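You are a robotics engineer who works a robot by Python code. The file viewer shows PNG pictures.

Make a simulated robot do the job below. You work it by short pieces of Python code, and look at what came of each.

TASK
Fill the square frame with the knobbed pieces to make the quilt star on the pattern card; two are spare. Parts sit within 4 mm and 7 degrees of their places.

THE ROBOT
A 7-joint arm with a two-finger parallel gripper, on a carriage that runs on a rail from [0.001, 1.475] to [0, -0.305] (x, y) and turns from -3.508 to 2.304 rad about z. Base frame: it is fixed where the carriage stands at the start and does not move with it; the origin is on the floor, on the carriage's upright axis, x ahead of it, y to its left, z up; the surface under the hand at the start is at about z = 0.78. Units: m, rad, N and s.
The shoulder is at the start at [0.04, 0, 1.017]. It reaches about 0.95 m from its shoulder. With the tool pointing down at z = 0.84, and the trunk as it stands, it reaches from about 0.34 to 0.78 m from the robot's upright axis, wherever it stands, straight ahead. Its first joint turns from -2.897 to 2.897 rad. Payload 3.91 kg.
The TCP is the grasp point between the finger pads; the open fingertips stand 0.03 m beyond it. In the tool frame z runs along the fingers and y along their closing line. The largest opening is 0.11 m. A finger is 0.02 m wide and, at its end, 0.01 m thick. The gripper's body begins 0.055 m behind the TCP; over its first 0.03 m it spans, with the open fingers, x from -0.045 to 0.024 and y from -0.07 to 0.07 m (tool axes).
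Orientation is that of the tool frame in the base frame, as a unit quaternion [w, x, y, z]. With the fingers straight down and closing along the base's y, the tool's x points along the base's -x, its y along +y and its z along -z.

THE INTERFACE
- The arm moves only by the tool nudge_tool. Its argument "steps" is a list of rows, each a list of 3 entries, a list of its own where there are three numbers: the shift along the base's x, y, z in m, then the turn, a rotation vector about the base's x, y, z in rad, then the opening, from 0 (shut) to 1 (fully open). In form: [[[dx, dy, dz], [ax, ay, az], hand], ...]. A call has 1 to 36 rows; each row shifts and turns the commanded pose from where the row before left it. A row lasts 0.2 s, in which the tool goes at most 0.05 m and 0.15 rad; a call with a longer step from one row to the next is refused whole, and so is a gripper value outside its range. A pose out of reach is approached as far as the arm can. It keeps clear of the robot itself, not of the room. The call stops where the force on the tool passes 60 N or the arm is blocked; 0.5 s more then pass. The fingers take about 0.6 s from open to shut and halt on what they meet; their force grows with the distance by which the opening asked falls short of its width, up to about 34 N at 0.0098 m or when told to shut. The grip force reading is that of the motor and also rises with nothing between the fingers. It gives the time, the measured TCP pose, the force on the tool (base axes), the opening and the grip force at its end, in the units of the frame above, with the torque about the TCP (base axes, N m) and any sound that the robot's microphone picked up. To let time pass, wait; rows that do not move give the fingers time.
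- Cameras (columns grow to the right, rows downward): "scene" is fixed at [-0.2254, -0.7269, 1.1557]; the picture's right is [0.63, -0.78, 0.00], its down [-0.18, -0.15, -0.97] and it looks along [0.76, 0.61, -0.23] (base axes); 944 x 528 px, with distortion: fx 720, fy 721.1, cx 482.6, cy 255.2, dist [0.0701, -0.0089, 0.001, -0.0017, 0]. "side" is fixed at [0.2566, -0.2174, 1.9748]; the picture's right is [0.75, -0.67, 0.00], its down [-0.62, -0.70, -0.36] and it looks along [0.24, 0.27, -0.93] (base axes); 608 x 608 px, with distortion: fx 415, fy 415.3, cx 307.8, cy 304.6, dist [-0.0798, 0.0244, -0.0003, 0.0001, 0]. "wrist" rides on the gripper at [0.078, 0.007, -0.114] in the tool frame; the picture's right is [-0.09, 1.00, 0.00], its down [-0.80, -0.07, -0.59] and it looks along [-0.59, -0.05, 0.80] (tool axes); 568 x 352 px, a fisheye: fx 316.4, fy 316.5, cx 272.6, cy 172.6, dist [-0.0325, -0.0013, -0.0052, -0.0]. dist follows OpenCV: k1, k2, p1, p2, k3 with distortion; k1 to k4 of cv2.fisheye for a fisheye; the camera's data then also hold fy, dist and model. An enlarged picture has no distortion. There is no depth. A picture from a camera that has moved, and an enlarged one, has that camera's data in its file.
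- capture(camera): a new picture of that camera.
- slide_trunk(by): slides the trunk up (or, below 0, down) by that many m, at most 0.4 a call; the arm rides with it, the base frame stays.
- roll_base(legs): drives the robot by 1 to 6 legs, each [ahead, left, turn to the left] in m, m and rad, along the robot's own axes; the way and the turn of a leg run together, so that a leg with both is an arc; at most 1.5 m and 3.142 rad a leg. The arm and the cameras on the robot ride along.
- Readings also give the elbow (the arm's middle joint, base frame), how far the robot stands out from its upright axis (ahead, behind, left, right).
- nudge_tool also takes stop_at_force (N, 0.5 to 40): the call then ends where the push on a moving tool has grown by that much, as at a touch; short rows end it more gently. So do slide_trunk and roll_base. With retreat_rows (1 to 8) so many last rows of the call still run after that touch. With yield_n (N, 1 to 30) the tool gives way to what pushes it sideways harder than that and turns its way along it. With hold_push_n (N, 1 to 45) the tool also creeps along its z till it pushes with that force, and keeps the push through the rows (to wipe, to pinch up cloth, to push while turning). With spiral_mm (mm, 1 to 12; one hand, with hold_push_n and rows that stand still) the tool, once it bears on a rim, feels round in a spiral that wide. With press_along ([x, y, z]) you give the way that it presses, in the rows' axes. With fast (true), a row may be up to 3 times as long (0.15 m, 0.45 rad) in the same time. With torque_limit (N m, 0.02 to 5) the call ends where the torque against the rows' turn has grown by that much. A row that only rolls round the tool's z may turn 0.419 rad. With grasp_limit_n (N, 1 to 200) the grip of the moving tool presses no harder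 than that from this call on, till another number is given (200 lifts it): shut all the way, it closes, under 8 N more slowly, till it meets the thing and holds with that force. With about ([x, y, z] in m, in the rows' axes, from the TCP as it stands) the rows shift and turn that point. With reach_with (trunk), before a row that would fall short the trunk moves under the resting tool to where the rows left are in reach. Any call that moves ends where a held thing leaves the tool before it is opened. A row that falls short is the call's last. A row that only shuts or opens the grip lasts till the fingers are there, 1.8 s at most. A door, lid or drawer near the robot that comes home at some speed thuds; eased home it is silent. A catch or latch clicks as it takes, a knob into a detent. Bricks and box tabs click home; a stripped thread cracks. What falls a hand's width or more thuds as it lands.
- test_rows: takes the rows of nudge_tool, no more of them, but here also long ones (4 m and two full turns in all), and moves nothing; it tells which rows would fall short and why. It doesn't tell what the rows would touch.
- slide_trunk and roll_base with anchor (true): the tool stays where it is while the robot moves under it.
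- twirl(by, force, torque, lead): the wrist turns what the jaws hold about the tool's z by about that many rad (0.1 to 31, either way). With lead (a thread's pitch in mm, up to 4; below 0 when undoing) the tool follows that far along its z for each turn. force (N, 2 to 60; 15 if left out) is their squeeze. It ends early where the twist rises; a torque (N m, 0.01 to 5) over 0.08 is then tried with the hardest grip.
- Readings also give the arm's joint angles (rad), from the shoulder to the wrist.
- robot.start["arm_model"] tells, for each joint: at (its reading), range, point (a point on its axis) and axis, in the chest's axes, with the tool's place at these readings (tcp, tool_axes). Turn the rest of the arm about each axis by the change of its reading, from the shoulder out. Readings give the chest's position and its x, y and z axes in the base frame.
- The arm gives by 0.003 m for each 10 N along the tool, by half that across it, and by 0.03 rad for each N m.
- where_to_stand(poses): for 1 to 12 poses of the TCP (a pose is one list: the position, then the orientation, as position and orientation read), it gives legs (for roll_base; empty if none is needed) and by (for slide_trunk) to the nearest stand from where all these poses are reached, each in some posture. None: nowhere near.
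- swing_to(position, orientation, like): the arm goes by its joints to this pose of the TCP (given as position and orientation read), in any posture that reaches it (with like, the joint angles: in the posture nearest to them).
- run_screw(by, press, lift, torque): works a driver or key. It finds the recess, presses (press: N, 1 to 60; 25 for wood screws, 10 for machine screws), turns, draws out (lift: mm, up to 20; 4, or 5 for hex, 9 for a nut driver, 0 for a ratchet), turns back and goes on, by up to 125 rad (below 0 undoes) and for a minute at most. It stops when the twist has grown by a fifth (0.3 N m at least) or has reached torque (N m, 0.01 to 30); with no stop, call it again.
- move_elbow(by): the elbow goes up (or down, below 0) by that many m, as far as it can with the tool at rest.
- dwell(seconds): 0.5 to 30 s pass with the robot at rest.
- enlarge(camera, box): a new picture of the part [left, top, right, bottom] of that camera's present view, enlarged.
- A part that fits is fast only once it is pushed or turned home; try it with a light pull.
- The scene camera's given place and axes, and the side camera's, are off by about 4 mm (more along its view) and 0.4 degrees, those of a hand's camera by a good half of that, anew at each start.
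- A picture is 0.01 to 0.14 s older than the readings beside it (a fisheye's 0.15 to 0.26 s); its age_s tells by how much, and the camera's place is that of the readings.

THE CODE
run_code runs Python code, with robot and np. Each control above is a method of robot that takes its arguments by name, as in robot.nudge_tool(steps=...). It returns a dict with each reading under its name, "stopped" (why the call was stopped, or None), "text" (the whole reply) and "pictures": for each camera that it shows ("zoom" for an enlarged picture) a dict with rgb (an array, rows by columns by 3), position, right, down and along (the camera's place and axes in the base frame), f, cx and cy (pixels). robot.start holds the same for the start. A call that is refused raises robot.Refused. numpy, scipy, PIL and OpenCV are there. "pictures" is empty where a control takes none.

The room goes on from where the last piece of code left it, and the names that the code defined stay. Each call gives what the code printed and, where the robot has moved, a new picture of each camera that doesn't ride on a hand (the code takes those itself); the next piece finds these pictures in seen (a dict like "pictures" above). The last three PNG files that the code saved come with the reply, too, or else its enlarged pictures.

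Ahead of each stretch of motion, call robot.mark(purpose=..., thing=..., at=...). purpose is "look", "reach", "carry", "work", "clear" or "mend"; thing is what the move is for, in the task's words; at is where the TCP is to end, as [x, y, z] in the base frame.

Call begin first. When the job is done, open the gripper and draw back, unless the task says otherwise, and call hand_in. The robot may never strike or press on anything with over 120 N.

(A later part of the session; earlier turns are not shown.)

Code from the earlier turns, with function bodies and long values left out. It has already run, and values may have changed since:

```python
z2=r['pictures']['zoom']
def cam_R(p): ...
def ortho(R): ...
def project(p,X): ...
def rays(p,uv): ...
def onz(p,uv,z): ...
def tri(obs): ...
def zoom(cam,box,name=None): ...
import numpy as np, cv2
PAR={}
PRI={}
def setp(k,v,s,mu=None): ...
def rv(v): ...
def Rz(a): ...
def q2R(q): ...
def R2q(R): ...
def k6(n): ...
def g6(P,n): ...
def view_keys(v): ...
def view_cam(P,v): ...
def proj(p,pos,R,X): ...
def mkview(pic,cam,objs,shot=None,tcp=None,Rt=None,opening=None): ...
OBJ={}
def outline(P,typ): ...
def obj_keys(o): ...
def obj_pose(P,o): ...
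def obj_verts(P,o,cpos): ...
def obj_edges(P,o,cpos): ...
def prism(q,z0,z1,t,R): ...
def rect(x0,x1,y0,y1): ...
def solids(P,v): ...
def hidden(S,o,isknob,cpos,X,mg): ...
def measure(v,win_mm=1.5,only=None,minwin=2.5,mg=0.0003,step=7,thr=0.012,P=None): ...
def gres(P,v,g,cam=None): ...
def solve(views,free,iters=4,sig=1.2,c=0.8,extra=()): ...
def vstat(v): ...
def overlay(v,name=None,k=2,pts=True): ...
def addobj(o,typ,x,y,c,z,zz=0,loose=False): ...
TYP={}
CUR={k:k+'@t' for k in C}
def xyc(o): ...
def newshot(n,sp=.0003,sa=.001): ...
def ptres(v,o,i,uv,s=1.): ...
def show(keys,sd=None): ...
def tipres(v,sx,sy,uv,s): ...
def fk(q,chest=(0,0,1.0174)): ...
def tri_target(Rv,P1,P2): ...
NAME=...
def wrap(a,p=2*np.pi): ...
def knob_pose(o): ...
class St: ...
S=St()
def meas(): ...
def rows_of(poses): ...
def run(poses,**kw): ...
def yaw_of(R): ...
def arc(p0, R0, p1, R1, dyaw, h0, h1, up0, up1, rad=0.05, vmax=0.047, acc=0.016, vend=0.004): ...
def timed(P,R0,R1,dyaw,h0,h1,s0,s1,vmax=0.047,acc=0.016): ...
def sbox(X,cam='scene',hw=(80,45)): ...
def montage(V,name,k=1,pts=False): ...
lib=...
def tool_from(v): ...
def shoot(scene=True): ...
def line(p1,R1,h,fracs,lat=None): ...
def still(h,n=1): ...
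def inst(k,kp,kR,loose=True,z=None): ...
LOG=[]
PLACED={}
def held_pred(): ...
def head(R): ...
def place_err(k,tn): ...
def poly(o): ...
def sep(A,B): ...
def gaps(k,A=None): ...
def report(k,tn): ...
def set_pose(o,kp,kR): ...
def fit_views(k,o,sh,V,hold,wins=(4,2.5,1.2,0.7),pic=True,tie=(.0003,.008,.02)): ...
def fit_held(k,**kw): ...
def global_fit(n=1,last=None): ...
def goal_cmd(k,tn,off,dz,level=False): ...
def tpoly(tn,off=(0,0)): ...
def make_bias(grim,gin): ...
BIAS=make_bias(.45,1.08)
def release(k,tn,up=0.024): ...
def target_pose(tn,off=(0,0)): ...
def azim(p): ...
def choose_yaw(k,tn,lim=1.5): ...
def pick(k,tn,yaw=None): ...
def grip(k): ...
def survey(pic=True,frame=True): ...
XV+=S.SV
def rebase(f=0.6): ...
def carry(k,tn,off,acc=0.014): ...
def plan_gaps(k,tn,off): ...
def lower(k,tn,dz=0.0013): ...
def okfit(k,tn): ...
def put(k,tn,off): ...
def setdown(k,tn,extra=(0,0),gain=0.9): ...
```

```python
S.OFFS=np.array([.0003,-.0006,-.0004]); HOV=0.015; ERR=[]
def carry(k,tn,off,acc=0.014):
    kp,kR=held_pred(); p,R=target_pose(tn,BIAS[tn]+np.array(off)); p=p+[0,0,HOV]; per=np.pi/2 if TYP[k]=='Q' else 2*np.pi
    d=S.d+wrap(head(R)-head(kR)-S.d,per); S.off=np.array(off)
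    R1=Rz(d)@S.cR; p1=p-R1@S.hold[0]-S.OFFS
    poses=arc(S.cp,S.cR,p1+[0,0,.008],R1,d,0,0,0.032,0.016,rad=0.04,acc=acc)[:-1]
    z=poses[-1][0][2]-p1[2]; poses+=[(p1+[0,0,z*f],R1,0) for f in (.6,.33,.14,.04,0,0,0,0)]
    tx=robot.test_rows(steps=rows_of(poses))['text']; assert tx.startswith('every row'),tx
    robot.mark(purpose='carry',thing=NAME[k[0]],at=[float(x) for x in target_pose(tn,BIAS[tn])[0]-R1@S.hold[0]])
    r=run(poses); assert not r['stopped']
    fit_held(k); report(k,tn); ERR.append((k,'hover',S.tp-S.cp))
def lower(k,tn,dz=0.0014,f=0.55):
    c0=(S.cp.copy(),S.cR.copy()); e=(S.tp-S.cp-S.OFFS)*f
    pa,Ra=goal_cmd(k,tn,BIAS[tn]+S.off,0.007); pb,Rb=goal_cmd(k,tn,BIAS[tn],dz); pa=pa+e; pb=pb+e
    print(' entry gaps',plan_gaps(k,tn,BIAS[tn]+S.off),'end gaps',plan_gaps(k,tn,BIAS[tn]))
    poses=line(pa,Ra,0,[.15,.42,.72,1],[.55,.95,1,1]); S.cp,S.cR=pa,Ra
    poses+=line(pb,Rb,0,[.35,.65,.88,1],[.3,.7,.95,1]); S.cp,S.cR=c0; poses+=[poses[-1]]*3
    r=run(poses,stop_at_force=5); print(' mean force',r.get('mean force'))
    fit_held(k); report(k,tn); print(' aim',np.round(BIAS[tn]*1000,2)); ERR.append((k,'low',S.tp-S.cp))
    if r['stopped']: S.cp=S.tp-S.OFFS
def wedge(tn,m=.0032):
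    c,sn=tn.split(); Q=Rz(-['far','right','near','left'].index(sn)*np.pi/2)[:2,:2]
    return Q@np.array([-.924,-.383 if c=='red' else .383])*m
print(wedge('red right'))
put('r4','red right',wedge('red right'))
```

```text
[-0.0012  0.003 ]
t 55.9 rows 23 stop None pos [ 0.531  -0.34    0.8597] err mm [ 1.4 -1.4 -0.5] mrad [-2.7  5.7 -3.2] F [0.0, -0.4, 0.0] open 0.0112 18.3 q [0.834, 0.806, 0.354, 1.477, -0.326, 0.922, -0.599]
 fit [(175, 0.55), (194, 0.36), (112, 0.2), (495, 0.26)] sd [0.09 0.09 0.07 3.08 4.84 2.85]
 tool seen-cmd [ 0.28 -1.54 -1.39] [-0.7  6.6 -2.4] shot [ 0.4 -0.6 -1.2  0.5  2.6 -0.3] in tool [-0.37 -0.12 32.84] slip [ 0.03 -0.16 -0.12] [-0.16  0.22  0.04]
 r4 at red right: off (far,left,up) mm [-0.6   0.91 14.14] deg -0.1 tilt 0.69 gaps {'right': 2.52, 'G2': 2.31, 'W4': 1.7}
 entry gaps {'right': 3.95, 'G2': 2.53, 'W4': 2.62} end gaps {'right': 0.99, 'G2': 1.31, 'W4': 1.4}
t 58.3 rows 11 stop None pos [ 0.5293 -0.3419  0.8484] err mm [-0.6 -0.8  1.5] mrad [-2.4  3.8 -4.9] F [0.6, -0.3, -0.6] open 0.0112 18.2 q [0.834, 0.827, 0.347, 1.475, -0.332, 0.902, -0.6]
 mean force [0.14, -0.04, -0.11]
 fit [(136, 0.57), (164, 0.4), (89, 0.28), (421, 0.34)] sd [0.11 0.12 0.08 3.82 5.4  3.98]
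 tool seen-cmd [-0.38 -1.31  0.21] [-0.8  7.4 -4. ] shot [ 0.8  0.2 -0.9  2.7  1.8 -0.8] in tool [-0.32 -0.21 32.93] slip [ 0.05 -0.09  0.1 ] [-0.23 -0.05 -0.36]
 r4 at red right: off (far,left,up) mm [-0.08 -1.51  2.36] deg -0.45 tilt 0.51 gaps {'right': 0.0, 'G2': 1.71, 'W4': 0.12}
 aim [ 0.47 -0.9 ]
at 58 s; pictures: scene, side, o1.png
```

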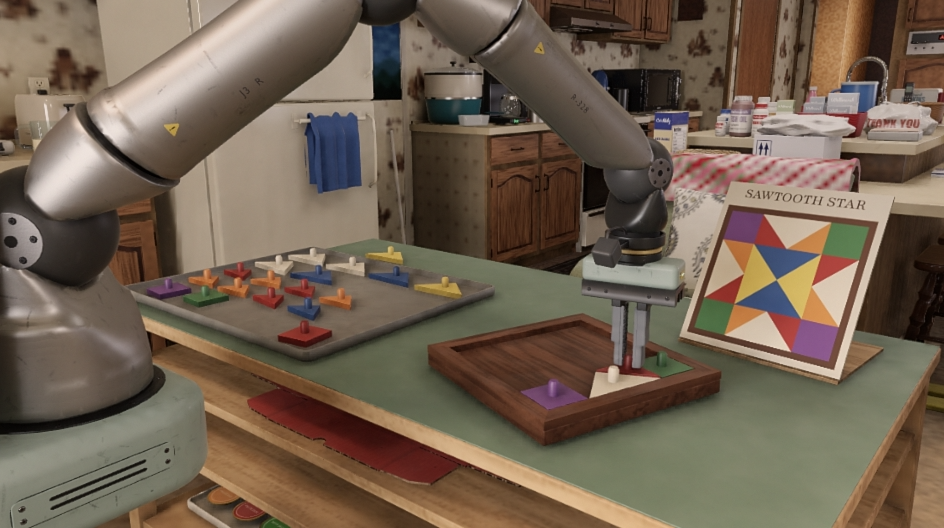

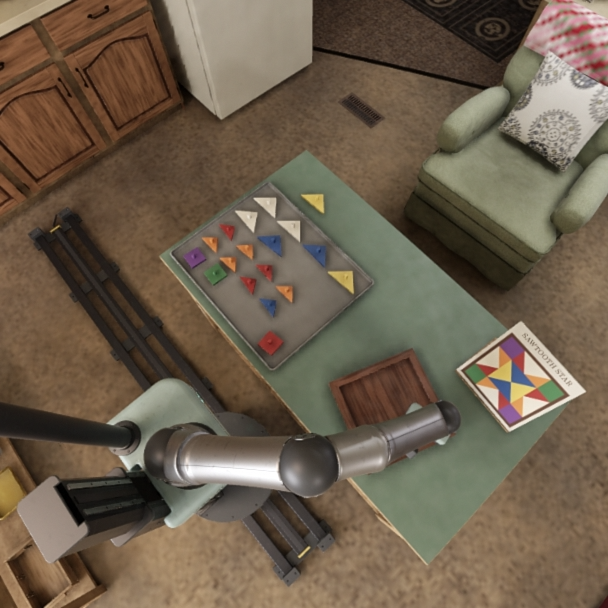

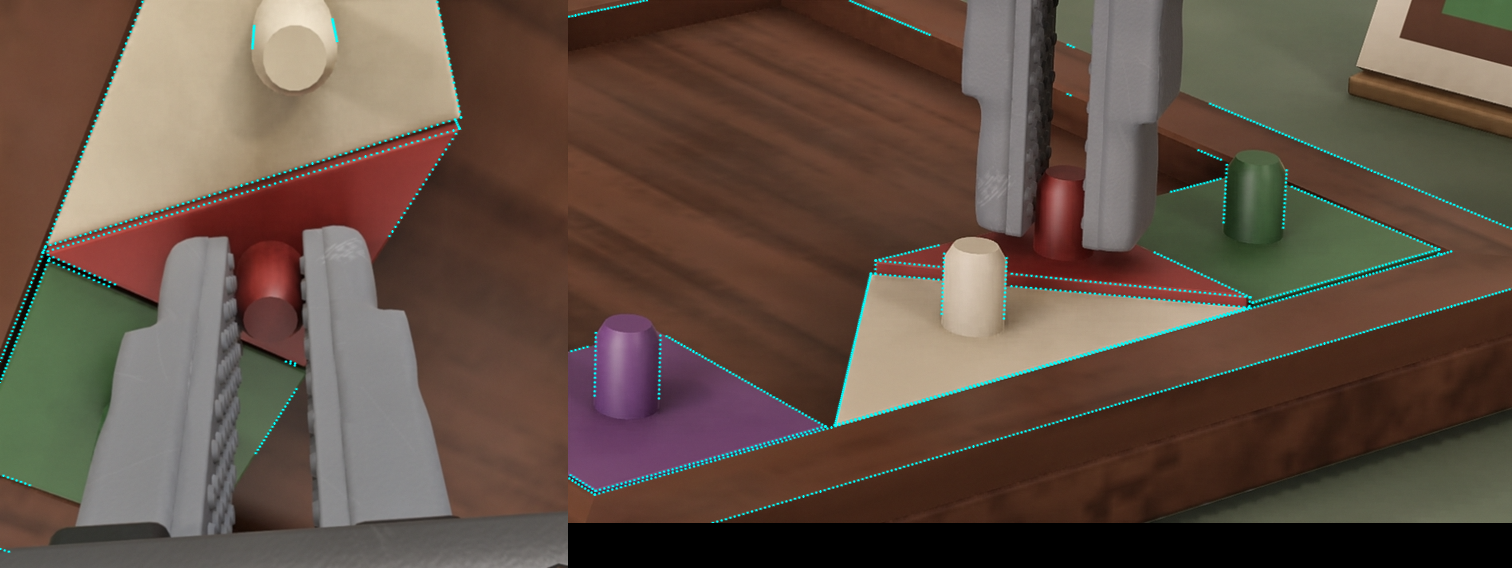

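```python
setdown('r4','red right')
S.OFFS=np.array([.0001,-.0009,-.0001])
pick('o4','orange right'); survey()
put('o4','orange right',wedge('orange right'))
```

```text
t 59.7 rows 6 stop None pos [ 0.5298 -0.3434  0.8457] err mm [-0.8 -2.6  0.8] mrad [-2.4  3.7 -4.8] F [-0.2, 0.4, 0.4] open 0.0112 18.3 q [0.833, 0.833, 0.347, 1.471, -0.335, 0.901, -0.606]
 fit [(129, 0.44), (162, 0.27), (80, 0.3), (418, 0.32)] sd [0.12 0.12 0.18 6.32 6.9  3.87]
 tool seen-cmd [ 0.75 -1.53 -0.07] [-0.2  5.4 -3. ] shot [ 0.  -0.2  0.   2.8 -0.2 -0.1] in tool [-0.23 -0.07 32.92] slip [ 0.1   0.15 -0.02] [ 0.3  -0.08  0.25]
 r4 at red right: off (far,left,up) mm [ 1.44 -0.68  0.04] deg 0.31 tilt 0.68 gaps {'right': 1.05, 'G2': 0.3, 'W4': 1.91}
t 61.1 rows 4 stop None pos [ 0.5298 -0.3421  0.8695] err mm [-0.8 -1.3  0.6] mrad [-2.4  3.7 -4.8] F [0.4, -0.5, 0.1] open 0.0282 0.0 q [0.838, 0.794, 0.356, 1.466, -0.319, 0.942, -0.616]
pick o4 yaw -62 turn on the way -75 turn in carry 113
t 65.0 rows 19 stop None pos [0.5384 0.2006 0.8298] err mm [ 0.1 -1.1  0. ] mrad [-0.7  2.7  2.6] F [-0.8, 0.0, -0.1] open 0.0282 0.1 q [-0.288, 0.709, 0.127, 1.726, -0.126, 0.717, 1.56]
 before grip: knob in tool [ 1.7 -0.  32.1] [(58, 0.28), (235, 0.41), (128, 0.6)]
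t 66.7 rows 1 stop None pos [0.5384 0.2007 0.8299] err mm [ 0.1 -1.   0.1] mrad [-0.7  2.7  2.6] F [0.3, 0.2, 0.3] open 0.0112 16.0 q [-0.288, 0.709, 0.127, 1.726, -0.126, 0.717, 1.562]
 fit [(41, 0.29), (218, 0.74), (122, 0.24), (933, 0.5)] sd [0.21 0.22 0.16 4.77 8.74 7.91]
 tool seen-cmd [ 0.75 -1.67 -0.53] [3.9 1.  2.2] shot [-0.2 -2.8 -0.3  3.9  0.6 -0.6] in tool [ 1.63  0.28 31.15] slip [-0.06  0.28 -0.94] [-0.23  0.04 -0.  ]
survey [0.26, 0.38, 0.29, 0.46, 0.21, 0.2, 0.18, 0.39] frame moved [-0.   -0.04  0.51] seat-floor 0.93
 r4 at red right: off (far,left,up) mm [ 0.61 -0.89  0.  ] deg 0.23 tilt 0.0 gaps {'right': 0.81, 'G2': 1.2, 'W4': 1.23}
t 72.3 rows 27 stop None pos [ 0.4594 -0.3124  0.8576] err mm [-0.2 -1.1 -0.5] mrad [-2.7  0.9  4.5] F [-0.1, 0.1, -0.1] open 0.0111 20.1 q [0.974, 0.67, 0.449, 1.782, -0.4, 0.778, -1.213]
 fit [(143, 0.52), (291, 0.26), (226, 0.43), (563, 0.36)] sd [0.17 0.15 0.17 6.21 6.72 5.76]
 tool seen-cmd [-0.89 -0.89 -1.03] [0.  1.8 4.3] shot [-1.9  0.9 -0.8  4.7 -0.2  0.8] in tool [ 1.72  0.2  30.81] slip [ 0.1  -0.08 -0.34] [ 0.34 -0.09 -0.1 ]
 o4 at orange right: off (far,left,up) mm [-0.19  1.59 14.41] deg 0.14 tilt 0.27 gaps {'right': 3.19, 'P2': 1.19, 'W4': 2.55, 'r4': 3.83}
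 entry gaps {'right': 3.95, 'P2': 2.2, 'W4': 2.45, 'r4': 3.55} end gaps {'right': 0.99, 'P2': 0.98, 'W4': 1.22, 'r4': 2.32}
t 74.7 rows 11 stop None pos [ 0.4566 -0.3126  0.8435] err mm [-1.4  0.9 -1. ] mrad [-4.5  0.1 -0.2] F [-0.2, -0.4, 0.3] open 0.0111 20.3 q [0.969, 0.693, 0.433, 1.787, -0.41, 0.75, -1.203]
 mean force [0.05, -0.04, 0.13]
 fit [(103, 0.97), (271, 0.26), (194, 0.74), (438, 0.54)] sd [ 0.27  0.28  0.22  7.33  7.24 13.68]
 tool seen-cmd [-0.48 -0.54 -1.5 ] [ 1.4  1.1 -0.9] shot [ 0.1 -0.1  0.5  3.3 -0.1  0.7] in tool [ 1.87  0.15 31.04] slip [ 0.14 -0.05  0.24] [-0.22  0.05 -0.12]
 o4 at orange right: off (far,left,up) mm [-0.72 -0.72  0.18] deg -0.42 tilt 0.19 gaps {'right': 1.04, 'P2': 0.65, 'W4': 1.1, 'r4': 2.18}
 aim [-0.47 -0.9 ]
at 75 s; pictures: scene, side, o2.png, o1.png
```

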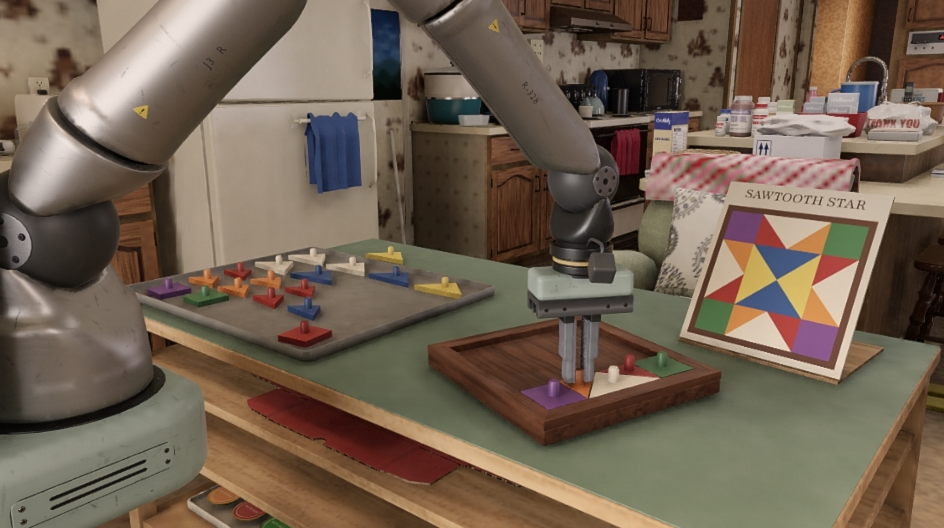

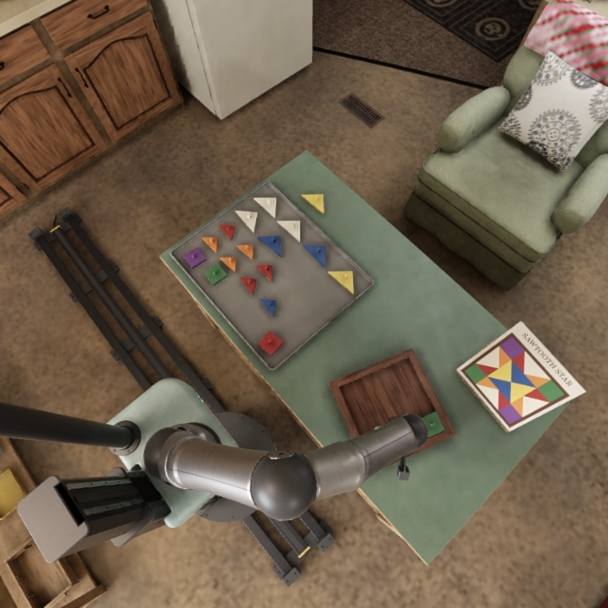

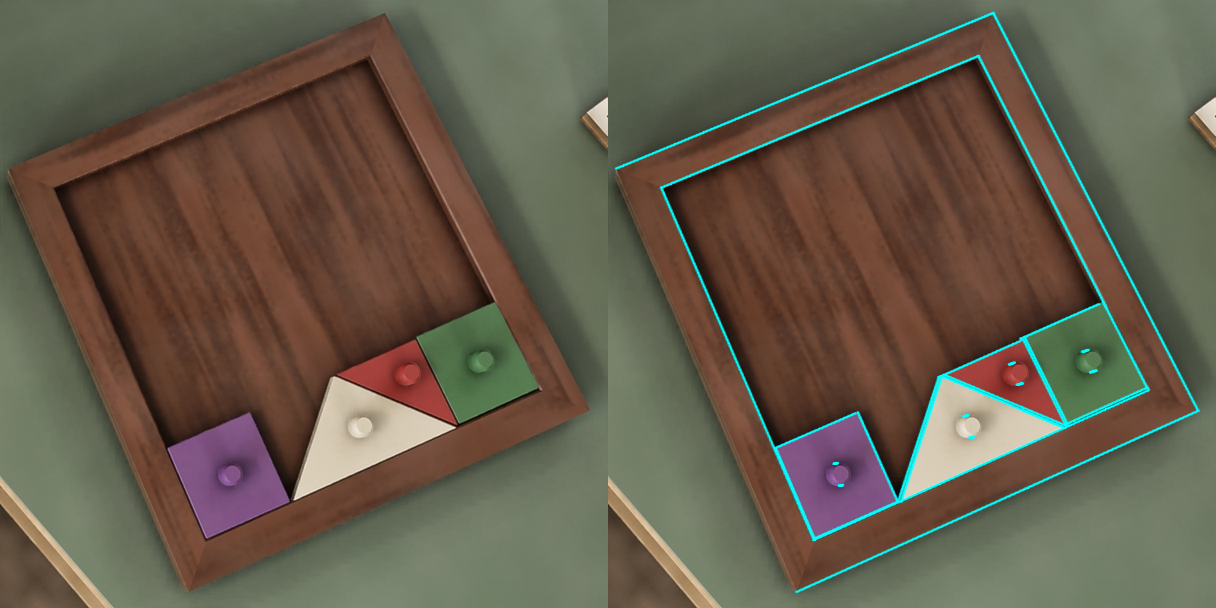

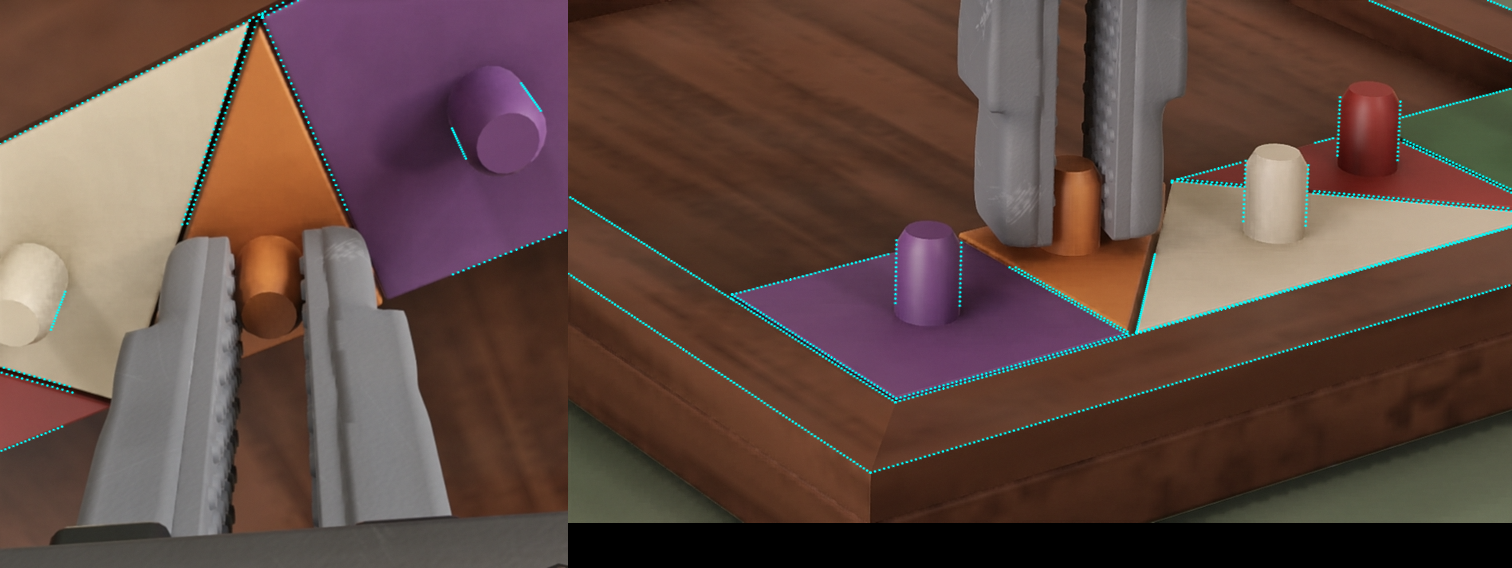

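```python
COL={}
for k in ['G1','P1','W1','B1','Y1','r1','o1','bs','Rs']:
    v=mkview(z2,'side',[]); t,R=obj_pose(PAR,k+'@t'); u=proj(z2,*view_cam(PAR,v),(t+R@np.array([-.006,-.016,0]))[None])[0]; c=v['img'][int(u[1])-1:int(u[1])+2,int(u[0])-1:int(u[0])+2].mean((0,1)); COL[k[0]]=c/c.sum()
print(COL)
old="sc=np.where(pk,g*np.exp(-0.5*(s/(0.8*win))**2),0);"
new="""sc=np.where(pk,g*np.exp(-0.5*(s/(0.8*win))**2),0)
            if OBJ[o]['typ']!='F' and i<nv-4:
                n_=(nv-4)//2; Xo=X[ok]; tgt=(Xo+[0,0,.01]) if i>=n_ else np.c_[np.tile(V[:n_,:2].mean(0),(len(Xo),1)),Xo[:,2]]
                sg=np.sign(((proj(p,pos,R,Xo+(tgt-Xo)*.1)-u)*nn).sum(1)).astype(int); ii=np.arange(len(s))[None]; rr_=np.arange(len(u))[:,None]
                ci=pr[rr_,np.clip(ii+sg[:,None]*8,0,len(s)-1)]; co=pr[rr_,np.clip(ii-sg[:,None]*8,0,len(s)-1)]
                di=np.linalg.norm(ci/(ci.sum(2,keepdims=True)+1e-3)-COL[o[0]],axis=2); do=np.linalg.norm(co/(co.sum(2,keepdims=True)+1e-3)-COL[o[0]],axis=2)
                sc=sc*(di<(0.09 if o[0]=='W' else 0.17))*np.exp(-(di/0.15)**2)
                if i<n_ and j<n_:
                    br=co.sum(2)/(ci.sum(2)+1e-3)
                    ref=np.percentile(pr[np.arange(len(u)),np.where(sg>0,len(s)-1,0)].sum(1),50)
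                    sc=sc*(ci.sum(2)>0.62*ref)*np.where((br>1)&(do<di+0.03),0.3,1)
            """
assert old in lib
lib=lib.replace(old+" ",new)
lib=lib.replace("ok&=~hidden(S,o,OBJ[o]['typ']!='F' and i>=nv-4,pos,X,mg)","ok&=~hidden(S,o,OBJ[o]['typ']!='F' and i>=nv-4,pos,X,0.002 if OBJ[o]['typ']=='F' else (mg if (i<(nv-4)//2 and j<(nv-4)//2) else 0.001))")
lib=lib.replace("m=-0.0003 if (so==o and kind=='t') else (mg+0.0006 if kind!='t' else mg)","m=-0.0003 if (so==o and kind=='t') else (0.0008 if kind!='t' else mg)")
lib=lib.replace("elif f[i]<0.12: E.append((n+i,n+j,0.3))","elif f[i]<0.12: E.append((i,j,0.4))")
lib=lib.replace("mg=0.0003,step=7","mg=-0.0001,step=7")
lib=lib.replace("s*(h+0.013)","s*(h+0.0115)").replace("s*(h+0.02)","s*(h+0.017)").replace("rect(-0.011,0.011,*y),-0.06,0.030","rect(-0.0105,0.0105,*y),-0.06,0.0285").replace("rect(-0.012,0.012,*y),-0.06,0.008","rect(-0.0105,0.0105,*y),-0.06,0.003")
lib=lib.replace("h=v['opening']/2; t,R=v['tcp'],v['Rt']","h=v['opening']/2; t,R=tool_from(v['wv']) if v.get('wv') else (v['tcp'],v['Rt'])")
exec(lib)
def shoot(scene=True):
    S.n+=1; sh='s%d'%S.n; newshot(sh,.0012,.003); p,R=meas(); op=S.r['opening']; objs=list(CUR.values())
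    V=[mkview(zoom('wrist',b),'wrist',objs,sh,p,R,op) for b in ([180,30,370,220],[60,0,280,220],[270,0,490,220])]
    if scene: V.append(mkview(zoom('scene',sbox(p+R[:,2]*0.035)),'scene',objs,None,p,R,op))
    for v in V: v['wv']=V[0]
    return sh,V
def fit_grip(k,o,sh,V):
    for wmm in (3.5,2,1,.6):
        for v in V: measure(v,wmm if v['cam']=='wrist' else min(wmm,1.5))
        sd=solve(V,k6(sh)+xyc(o),c=max(.8,wmm*1.5))
    tp,tR=tool_from(V[0]); k2,R2=knob_pose(o); S.V=V; S.tp,S.tR=tp,tR; S.hold=(tR.T@(k2-tp),tR.T@R2); kp,kR=knob_pose(k+'@t')
    print(' gripped',[vstat(v) for v in V],'seen-cmd',np.round((tp-S.cp)*1000,2),'in tool',np.round(S.hold[0]*1000,2),'moved',np.round((k2-kp)*1000,2),round(np.degrees(head(R2)-head(kR)),2))
def grip(k):
    kp,kR=knob_pose(CUR[k]); sh,V=shoot(False)
    for wmm in (3.5,2,1):
        for v in V: measure(v,wmm)
        solve(V,k6(sh),c=wmm*1.5)
    tp,tR=tool_from(V[0]); e=tR.T@(kp-tp); print(' before grip: knob in tool',np.round(e*1000,1),[vstat(v) for v in V])
    if abs(e[0])>.004 or abs(e[1])>.003 or not .029<e[2]<.0355: montage(V,'o1.png'); raise RuntimeError('off the knob')
    close_on(k)
def close_on(k):
    kp,kR=knob_pose(CUR[k]); r=run(still(0.0),grasp_limit_n=20); assert .009<r['opening']<.0135
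    o=inst(k,kp,kR,False,OBJ[k+'@t']['z'])
    for x,s in zip(xyc(o),(.0007,.0007,.01)): PRI[x]=(PAR[x],s)
    sh,V=shoot(); LOG.append((k,sh,o,V,S.cp.copy(),S.cR.copy(),S.r)); fit_grip(k,o,sh,V)
def fit_held(k,**kw):
    hold=S.hold; o=inst(k,*held_pred()); sh,V=shoot(); LOG.append((k,sh,o,V,S.cp.copy(),S.cR.copy(),S.r)); kw.setdefault('tie',(.00015,.005,.01)); fit_views(k,o,sh,V,hold,**kw)
for L in LOG:
    for v in L[3]: v['wv']=L[3][0]
k,sh,o,V,*_=LOG[-3]; kp,kR=knob_pose('o4@t'); t=obj_pose(PAR,'o4@t')[0]; addobj(o,'S',t[0],t[1],head(kR),'z.tray')
for x,s in zip(xyc(o),(.0007,.0007,.01)): PRI[x]=(PAR[x],s)
fit_grip(k,o,sh,V); montage(V[:3],'o2.png',pts=True)
for L in LOG[-2:]:
    fit_views(k,L[2],L[1],L[3],S.hold,tie=(.00015,.005,.01))
report('o4','orange right'); overlay(S.V[0],'o3.png');
```

```text
{'G': array([0.3022, 0.4288, 0.269 ], dtype=float32), 'P': array([0.3791, 0.2323, 0.3886], dtype=float32), 'W': array([0.3593, 0.3386, 0.3022], dtype=float32), 'B': array([0.2369, 0.3072, 0.4559], dtype=float32), 'Y': array([0.4227, 0.3721, 0.2052], dtype=float32), 'r': array([0.6034, 0.2109, 0.1857], dtype=float32), 'o': array([0.5057, 0.3223, 0.1721], dtype=float32), 'b': array([0.2377, 0.3082, 0.4541], dtype=float32), 'R': array([0.5911, 0.2171, 0.1918], dtype=float32)}
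 gripped [(34, 0.25), (207, 0.78), (120, 0.28), (948, 0.52)] seen-cmd [ 81.08 513.59 -15.26] in tool [ 1.82 -0.24 31.53] moved [-0.36 -0.02  0.  ] 0.1
 fit [(152, 0.68), (281, 0.3), (198, 0.54), (520, 0.38)] sd [0.12 0.12 0.11 4.43 4.54 4.74]
 tool seen-cmd [ 0.84  1.36 12.5 ] [0.1 2.3 7.1] shot [-1.8  0.9 -0.8  4.8  0.3  1.1] in tool [ 1.8  -0.32 31.39] slip [-0.02 -0.08 -0.13] [ 0.04 -0.02  0.17]
 fit [(134, 0.94), (264, 0.29), (189, 0.53), (422, 0.65)] sd [0.11 0.13 0.12 4.59 4.49 4.79]
 tool seen-cmd [-0.45 -0.51 -1.49] [ 0.9  1.5 -0.6] shot [ 0.1 -0.   0.5  2.8  0.4  1. ] in tool [ 1.76 -0.12 31.33] slip [-0.04  0.2  -0.06] [ 0.12  0.06 -0.77]
 o4 at orange right: off (far,left,up) mm [-0.42 -0.68 -0.1 ] deg -0.72 tilt 0.12 gaps {'right': 1.16, 'P2': 0.76, 'W4': 0.71, 'r4': 1.96}
at 75 s; pictures: o2.png, o1.png, o3.png
```

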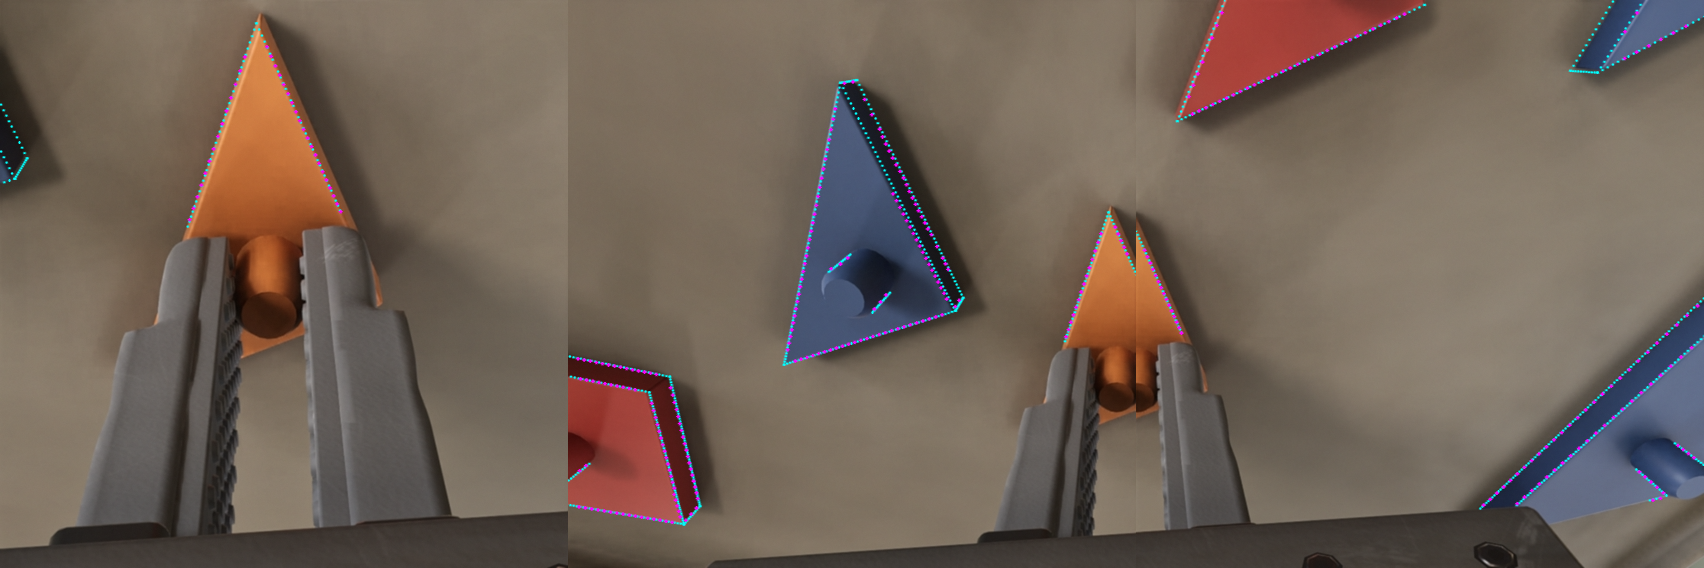

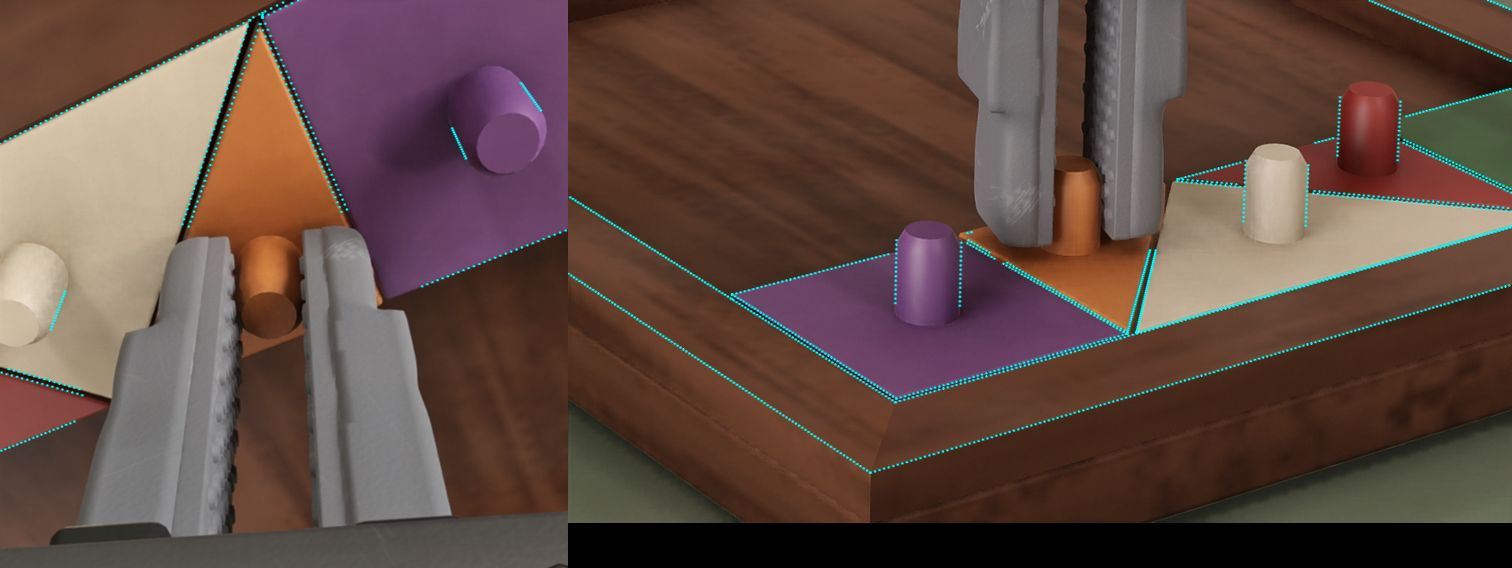

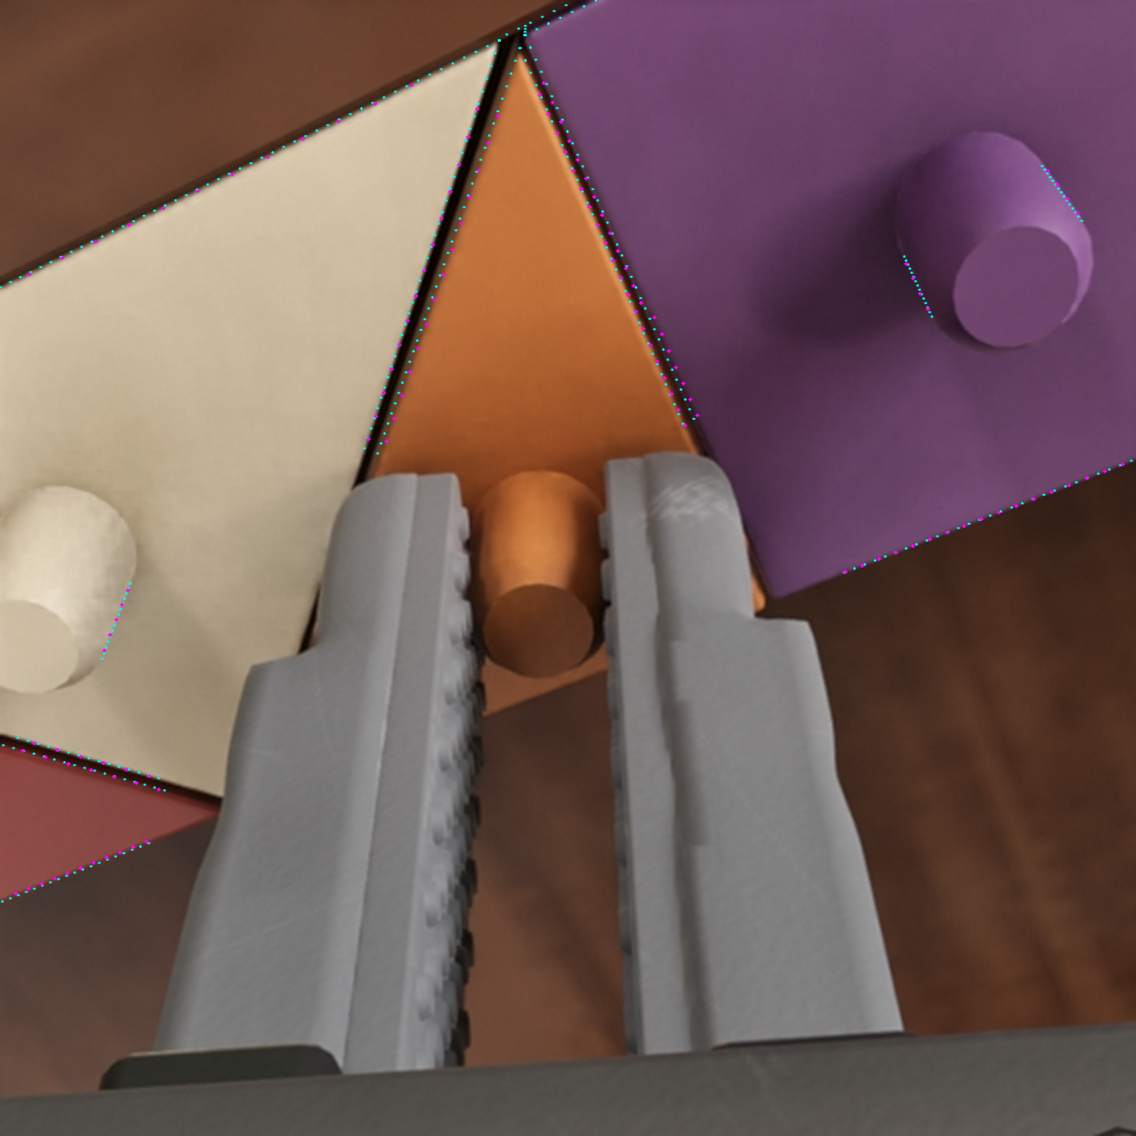

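```python
lib=lib.replace("        for (i,j,w) in E:\n            ab=","        for (i,j,w) in E:\n            if w==0.4 and OBJ[o]['typ']!='F':\n                n_=(nv-4)//2\n                if not hidden([s_ for s_ in S if s_[1]=='t'],o,False,pos,(V[i+n_]+V[j+n_])[None]/2,0.002)[0]: i+=n_; j+=n_\n            ab=")
lib=lib.replace("(0.0008 if kind!='t' else mg)","(0.0004 if kind!='t' else mg)").replace("s*(h-0.001)","s*(h-0.0003)").replace("0,P['kh'],t,R)","0,P['kh']-0.0015,t,R)")
exec(lib)
run(line(S.cp+[0,0,-.0005],S.cR,0,[1]))
release('o4','orange right')
pick('o2','orange far'); survey()
XV+=S.SV; XK=[x for k in PLACED for x in xyc(CUR[k])]+['z.seat']
```

```text
t 75.0 rows 1 stop None pos [ 0.4566 -0.3126  0.8435] err mm [-1.4  0.9 -0.5] mrad [-4.5  0.1 -0.2] F [-0.1, 0.2, 0.9] open 0.0111 20.4 q [0.969, 0.693, 0.433, 1.785, -0.41, 0.75, -1.203]
t 76.5 rows 4 stop None pos [ 0.4568 -0.314   0.8664] err mm [-1.2 -0.5 -1.6] mrad [-3.5  2.8 -0.2] F [0.6, -0.1, -0.8] open 0.0279 0.0 q [0.983, 0.653, 0.452, 1.78, -0.386, 0.796, -1.22]
pick o2 yaw 60 turn on the way 9 turn in carry -162
t 81.2 rows 23 stop None pos [0.5376 0.3965 0.8295] err mm [-0.9 -1.3 -0.3] mrad [-1.7 -1.  -1.7] F [0.0, 0.1, -0.1] open 0.0279 0.1 q [-0.377, 0.984, 0.524, 1.288, -0.518, 1.005, -0.063]
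 before grip: knob in tool [-0.3  0.2 32.6] [(124, 0.87), (301, 0.65), (386, 0.57)]
t 82.2 rows 1 stop None pos [0.5376 0.3966 0.8295] err mm [-0.9 -1.2 -0.3] mrad [-1.7 -1.  -1.7] F [0.0, -0.6, -0.6] open 0.0114 18.3 q [-0.377, 0.984, 0.524, 1.288, -0.518, 1.004, -0.063]
 gripped [(162, 0.48), (295, 0.58), (403, 0.43), (1009, 0.44)] seen-cmd [ 0.22 -0.53 -0.72] in tool [-0.69 -0.24 31.28] moved [ 0.75 -0.13  0.  ] 0.05
survey [0.27, 0.32, 0.27, 0.39, 0.22, 0.26, 0.19, 0.41] frame moved [-0.02 -0.06  0.51] seat-floor 0.94
 o4 at orange right: off (far,left,up) mm [-0.73 -0.58  0.  ] deg -0.28 tilt 0.0 gaps {'right': 1.14, 'P2': 0.81, 'W4': 1.32, 'r4': 2.4}
at 82 s; pictures: scene, side, o2.png
```

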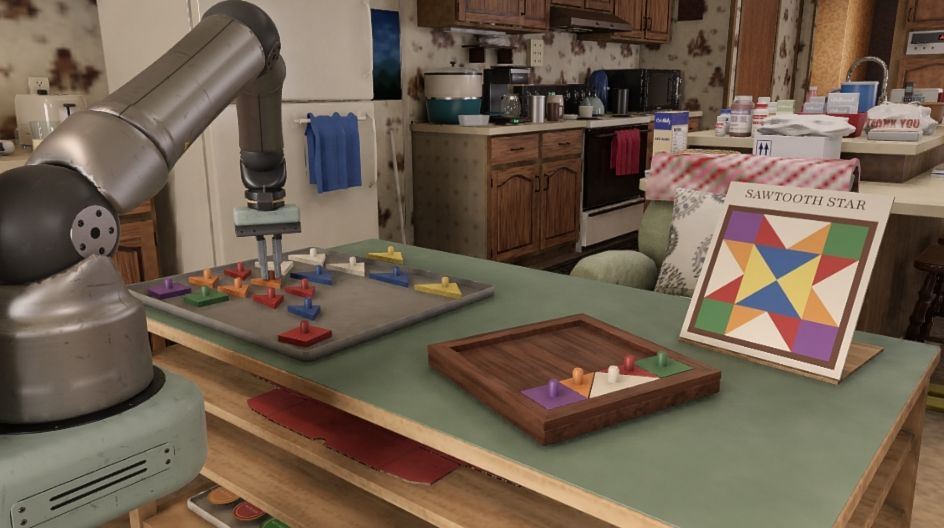

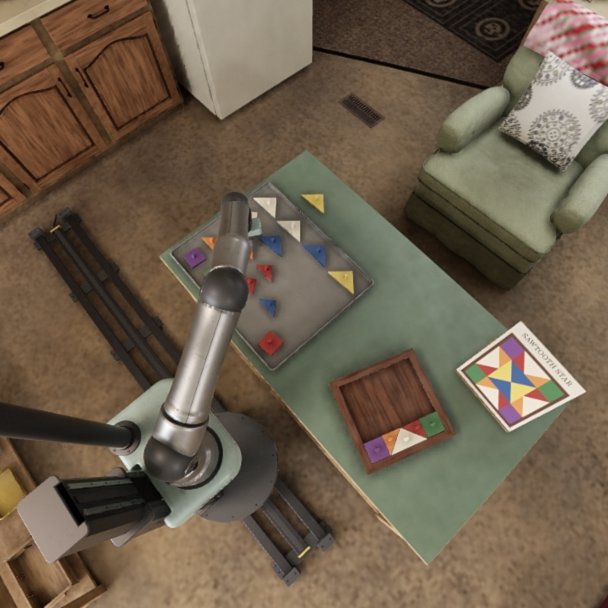

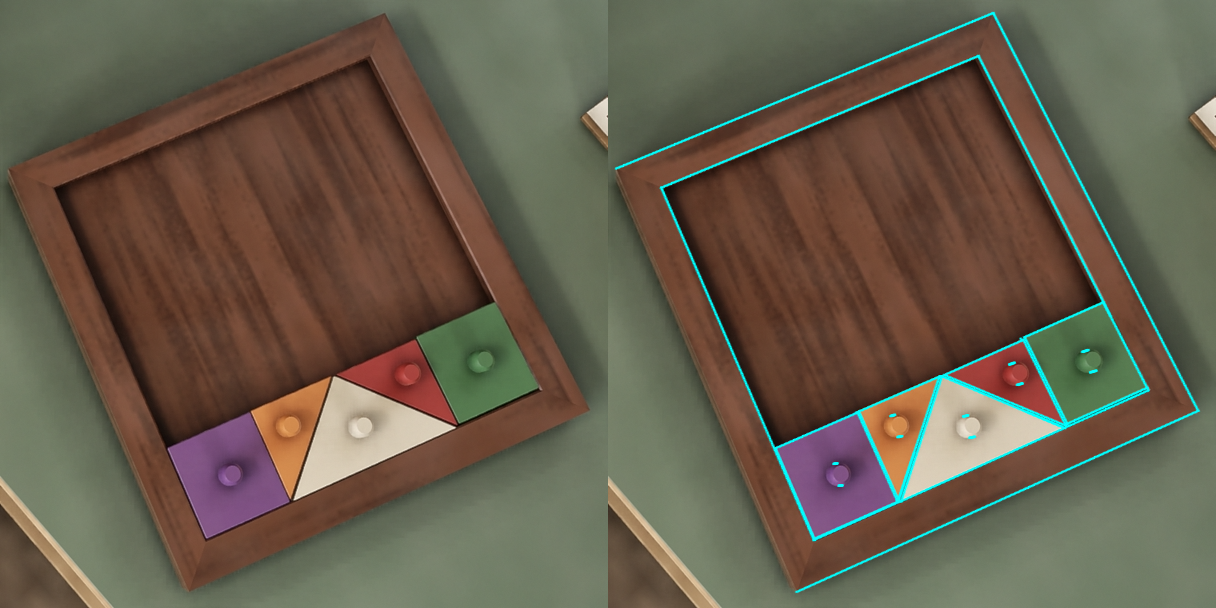

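```python
S.OFFS=np.array([0,-.0008,-.0003])
BIAS['orange far']=np.array([.0008,-.0003])
put('o2','orange far',(-.0015,.0025))
```

```text
t 89.1 rows 34 stop None pos [ 0.5743 -0.3169  0.8569] err mm [ 2.4  1.1 -1.5] mrad [ 3.8 -4.7  3.3] F [0.0, 0.1, -0.1] open 0.011 18.5 q [0.456, 0.841, -0.136, 1.367, 0.131, 0.942, 1.152]
 fit [(194, 0.38), (373, 0.32), (114, 0.3), (632, 0.35)] sd [0.07 0.08 0.06 2.39 3.17 2.05]
 tool seen-cmd [ 0.8  -0.23 -1.32] [ 1.6 -4.9  5.1] shot [-0.9 -2.6 -0.2 -3.2 -2.4 -3.1] in tool [-0.71 -0.19 31.12] slip [-0.02  0.05 -0.16] [-0.26  0.09  0.27]
 o2 at orange far: off (far,left,up) mm [ 0.04  3.08 14.14] deg 0.56 tilt 0.33 gaps {'far': 1.44, 'G2': 3.6, 'r4': 4.71}
 entry gaps {'far': 2.59, 'G2': 2.77, 'r4': 4.02} end gaps {'far': 1.09, 'G2': 0.26, 'r4': 1.52}
t 91.5 rows 11 stop None pos [ 0.5719 -0.3206  0.8447] err mm [-0.   0.6 -0.4] mrad [ 3.8 -4.7  5.8] F [0.2, -0.6, -0.2] open 0.011 19.1 q [0.475, 0.86, -0.115, 1.365, 0.117, 0.922, 1.164]
 mean force [-0.07, -0.11, -0.11]
 fit [(169, 0.4), (336, 0.26), (114, 0.33), (636, 0.43)] sd [0.07 0.09 0.06 2.56 3.53 2.18]
 tool seen-cmd [-0.53 -1.04 -1.01] [ 0.7 -4.2  5.7] shot [-0.4 -2.7 -0.6 -4.9 -0.3 -0. ] in tool [-0.71 -0.17 31.12] slip [ 0.01  0.02 -0.  ] [0.01 0.05 0.02]
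 o2 at orange far: off (far,left,up) mm [ 0.14 -1.09  1.15] deg 0.06 tilt 0.32 gaps {'far': 1.48, 'G2': -0.52, 'r4': 0.68}
 aim [ 0.8 -0.3]
at 92 s; pictures: scene, side, o1.png
```

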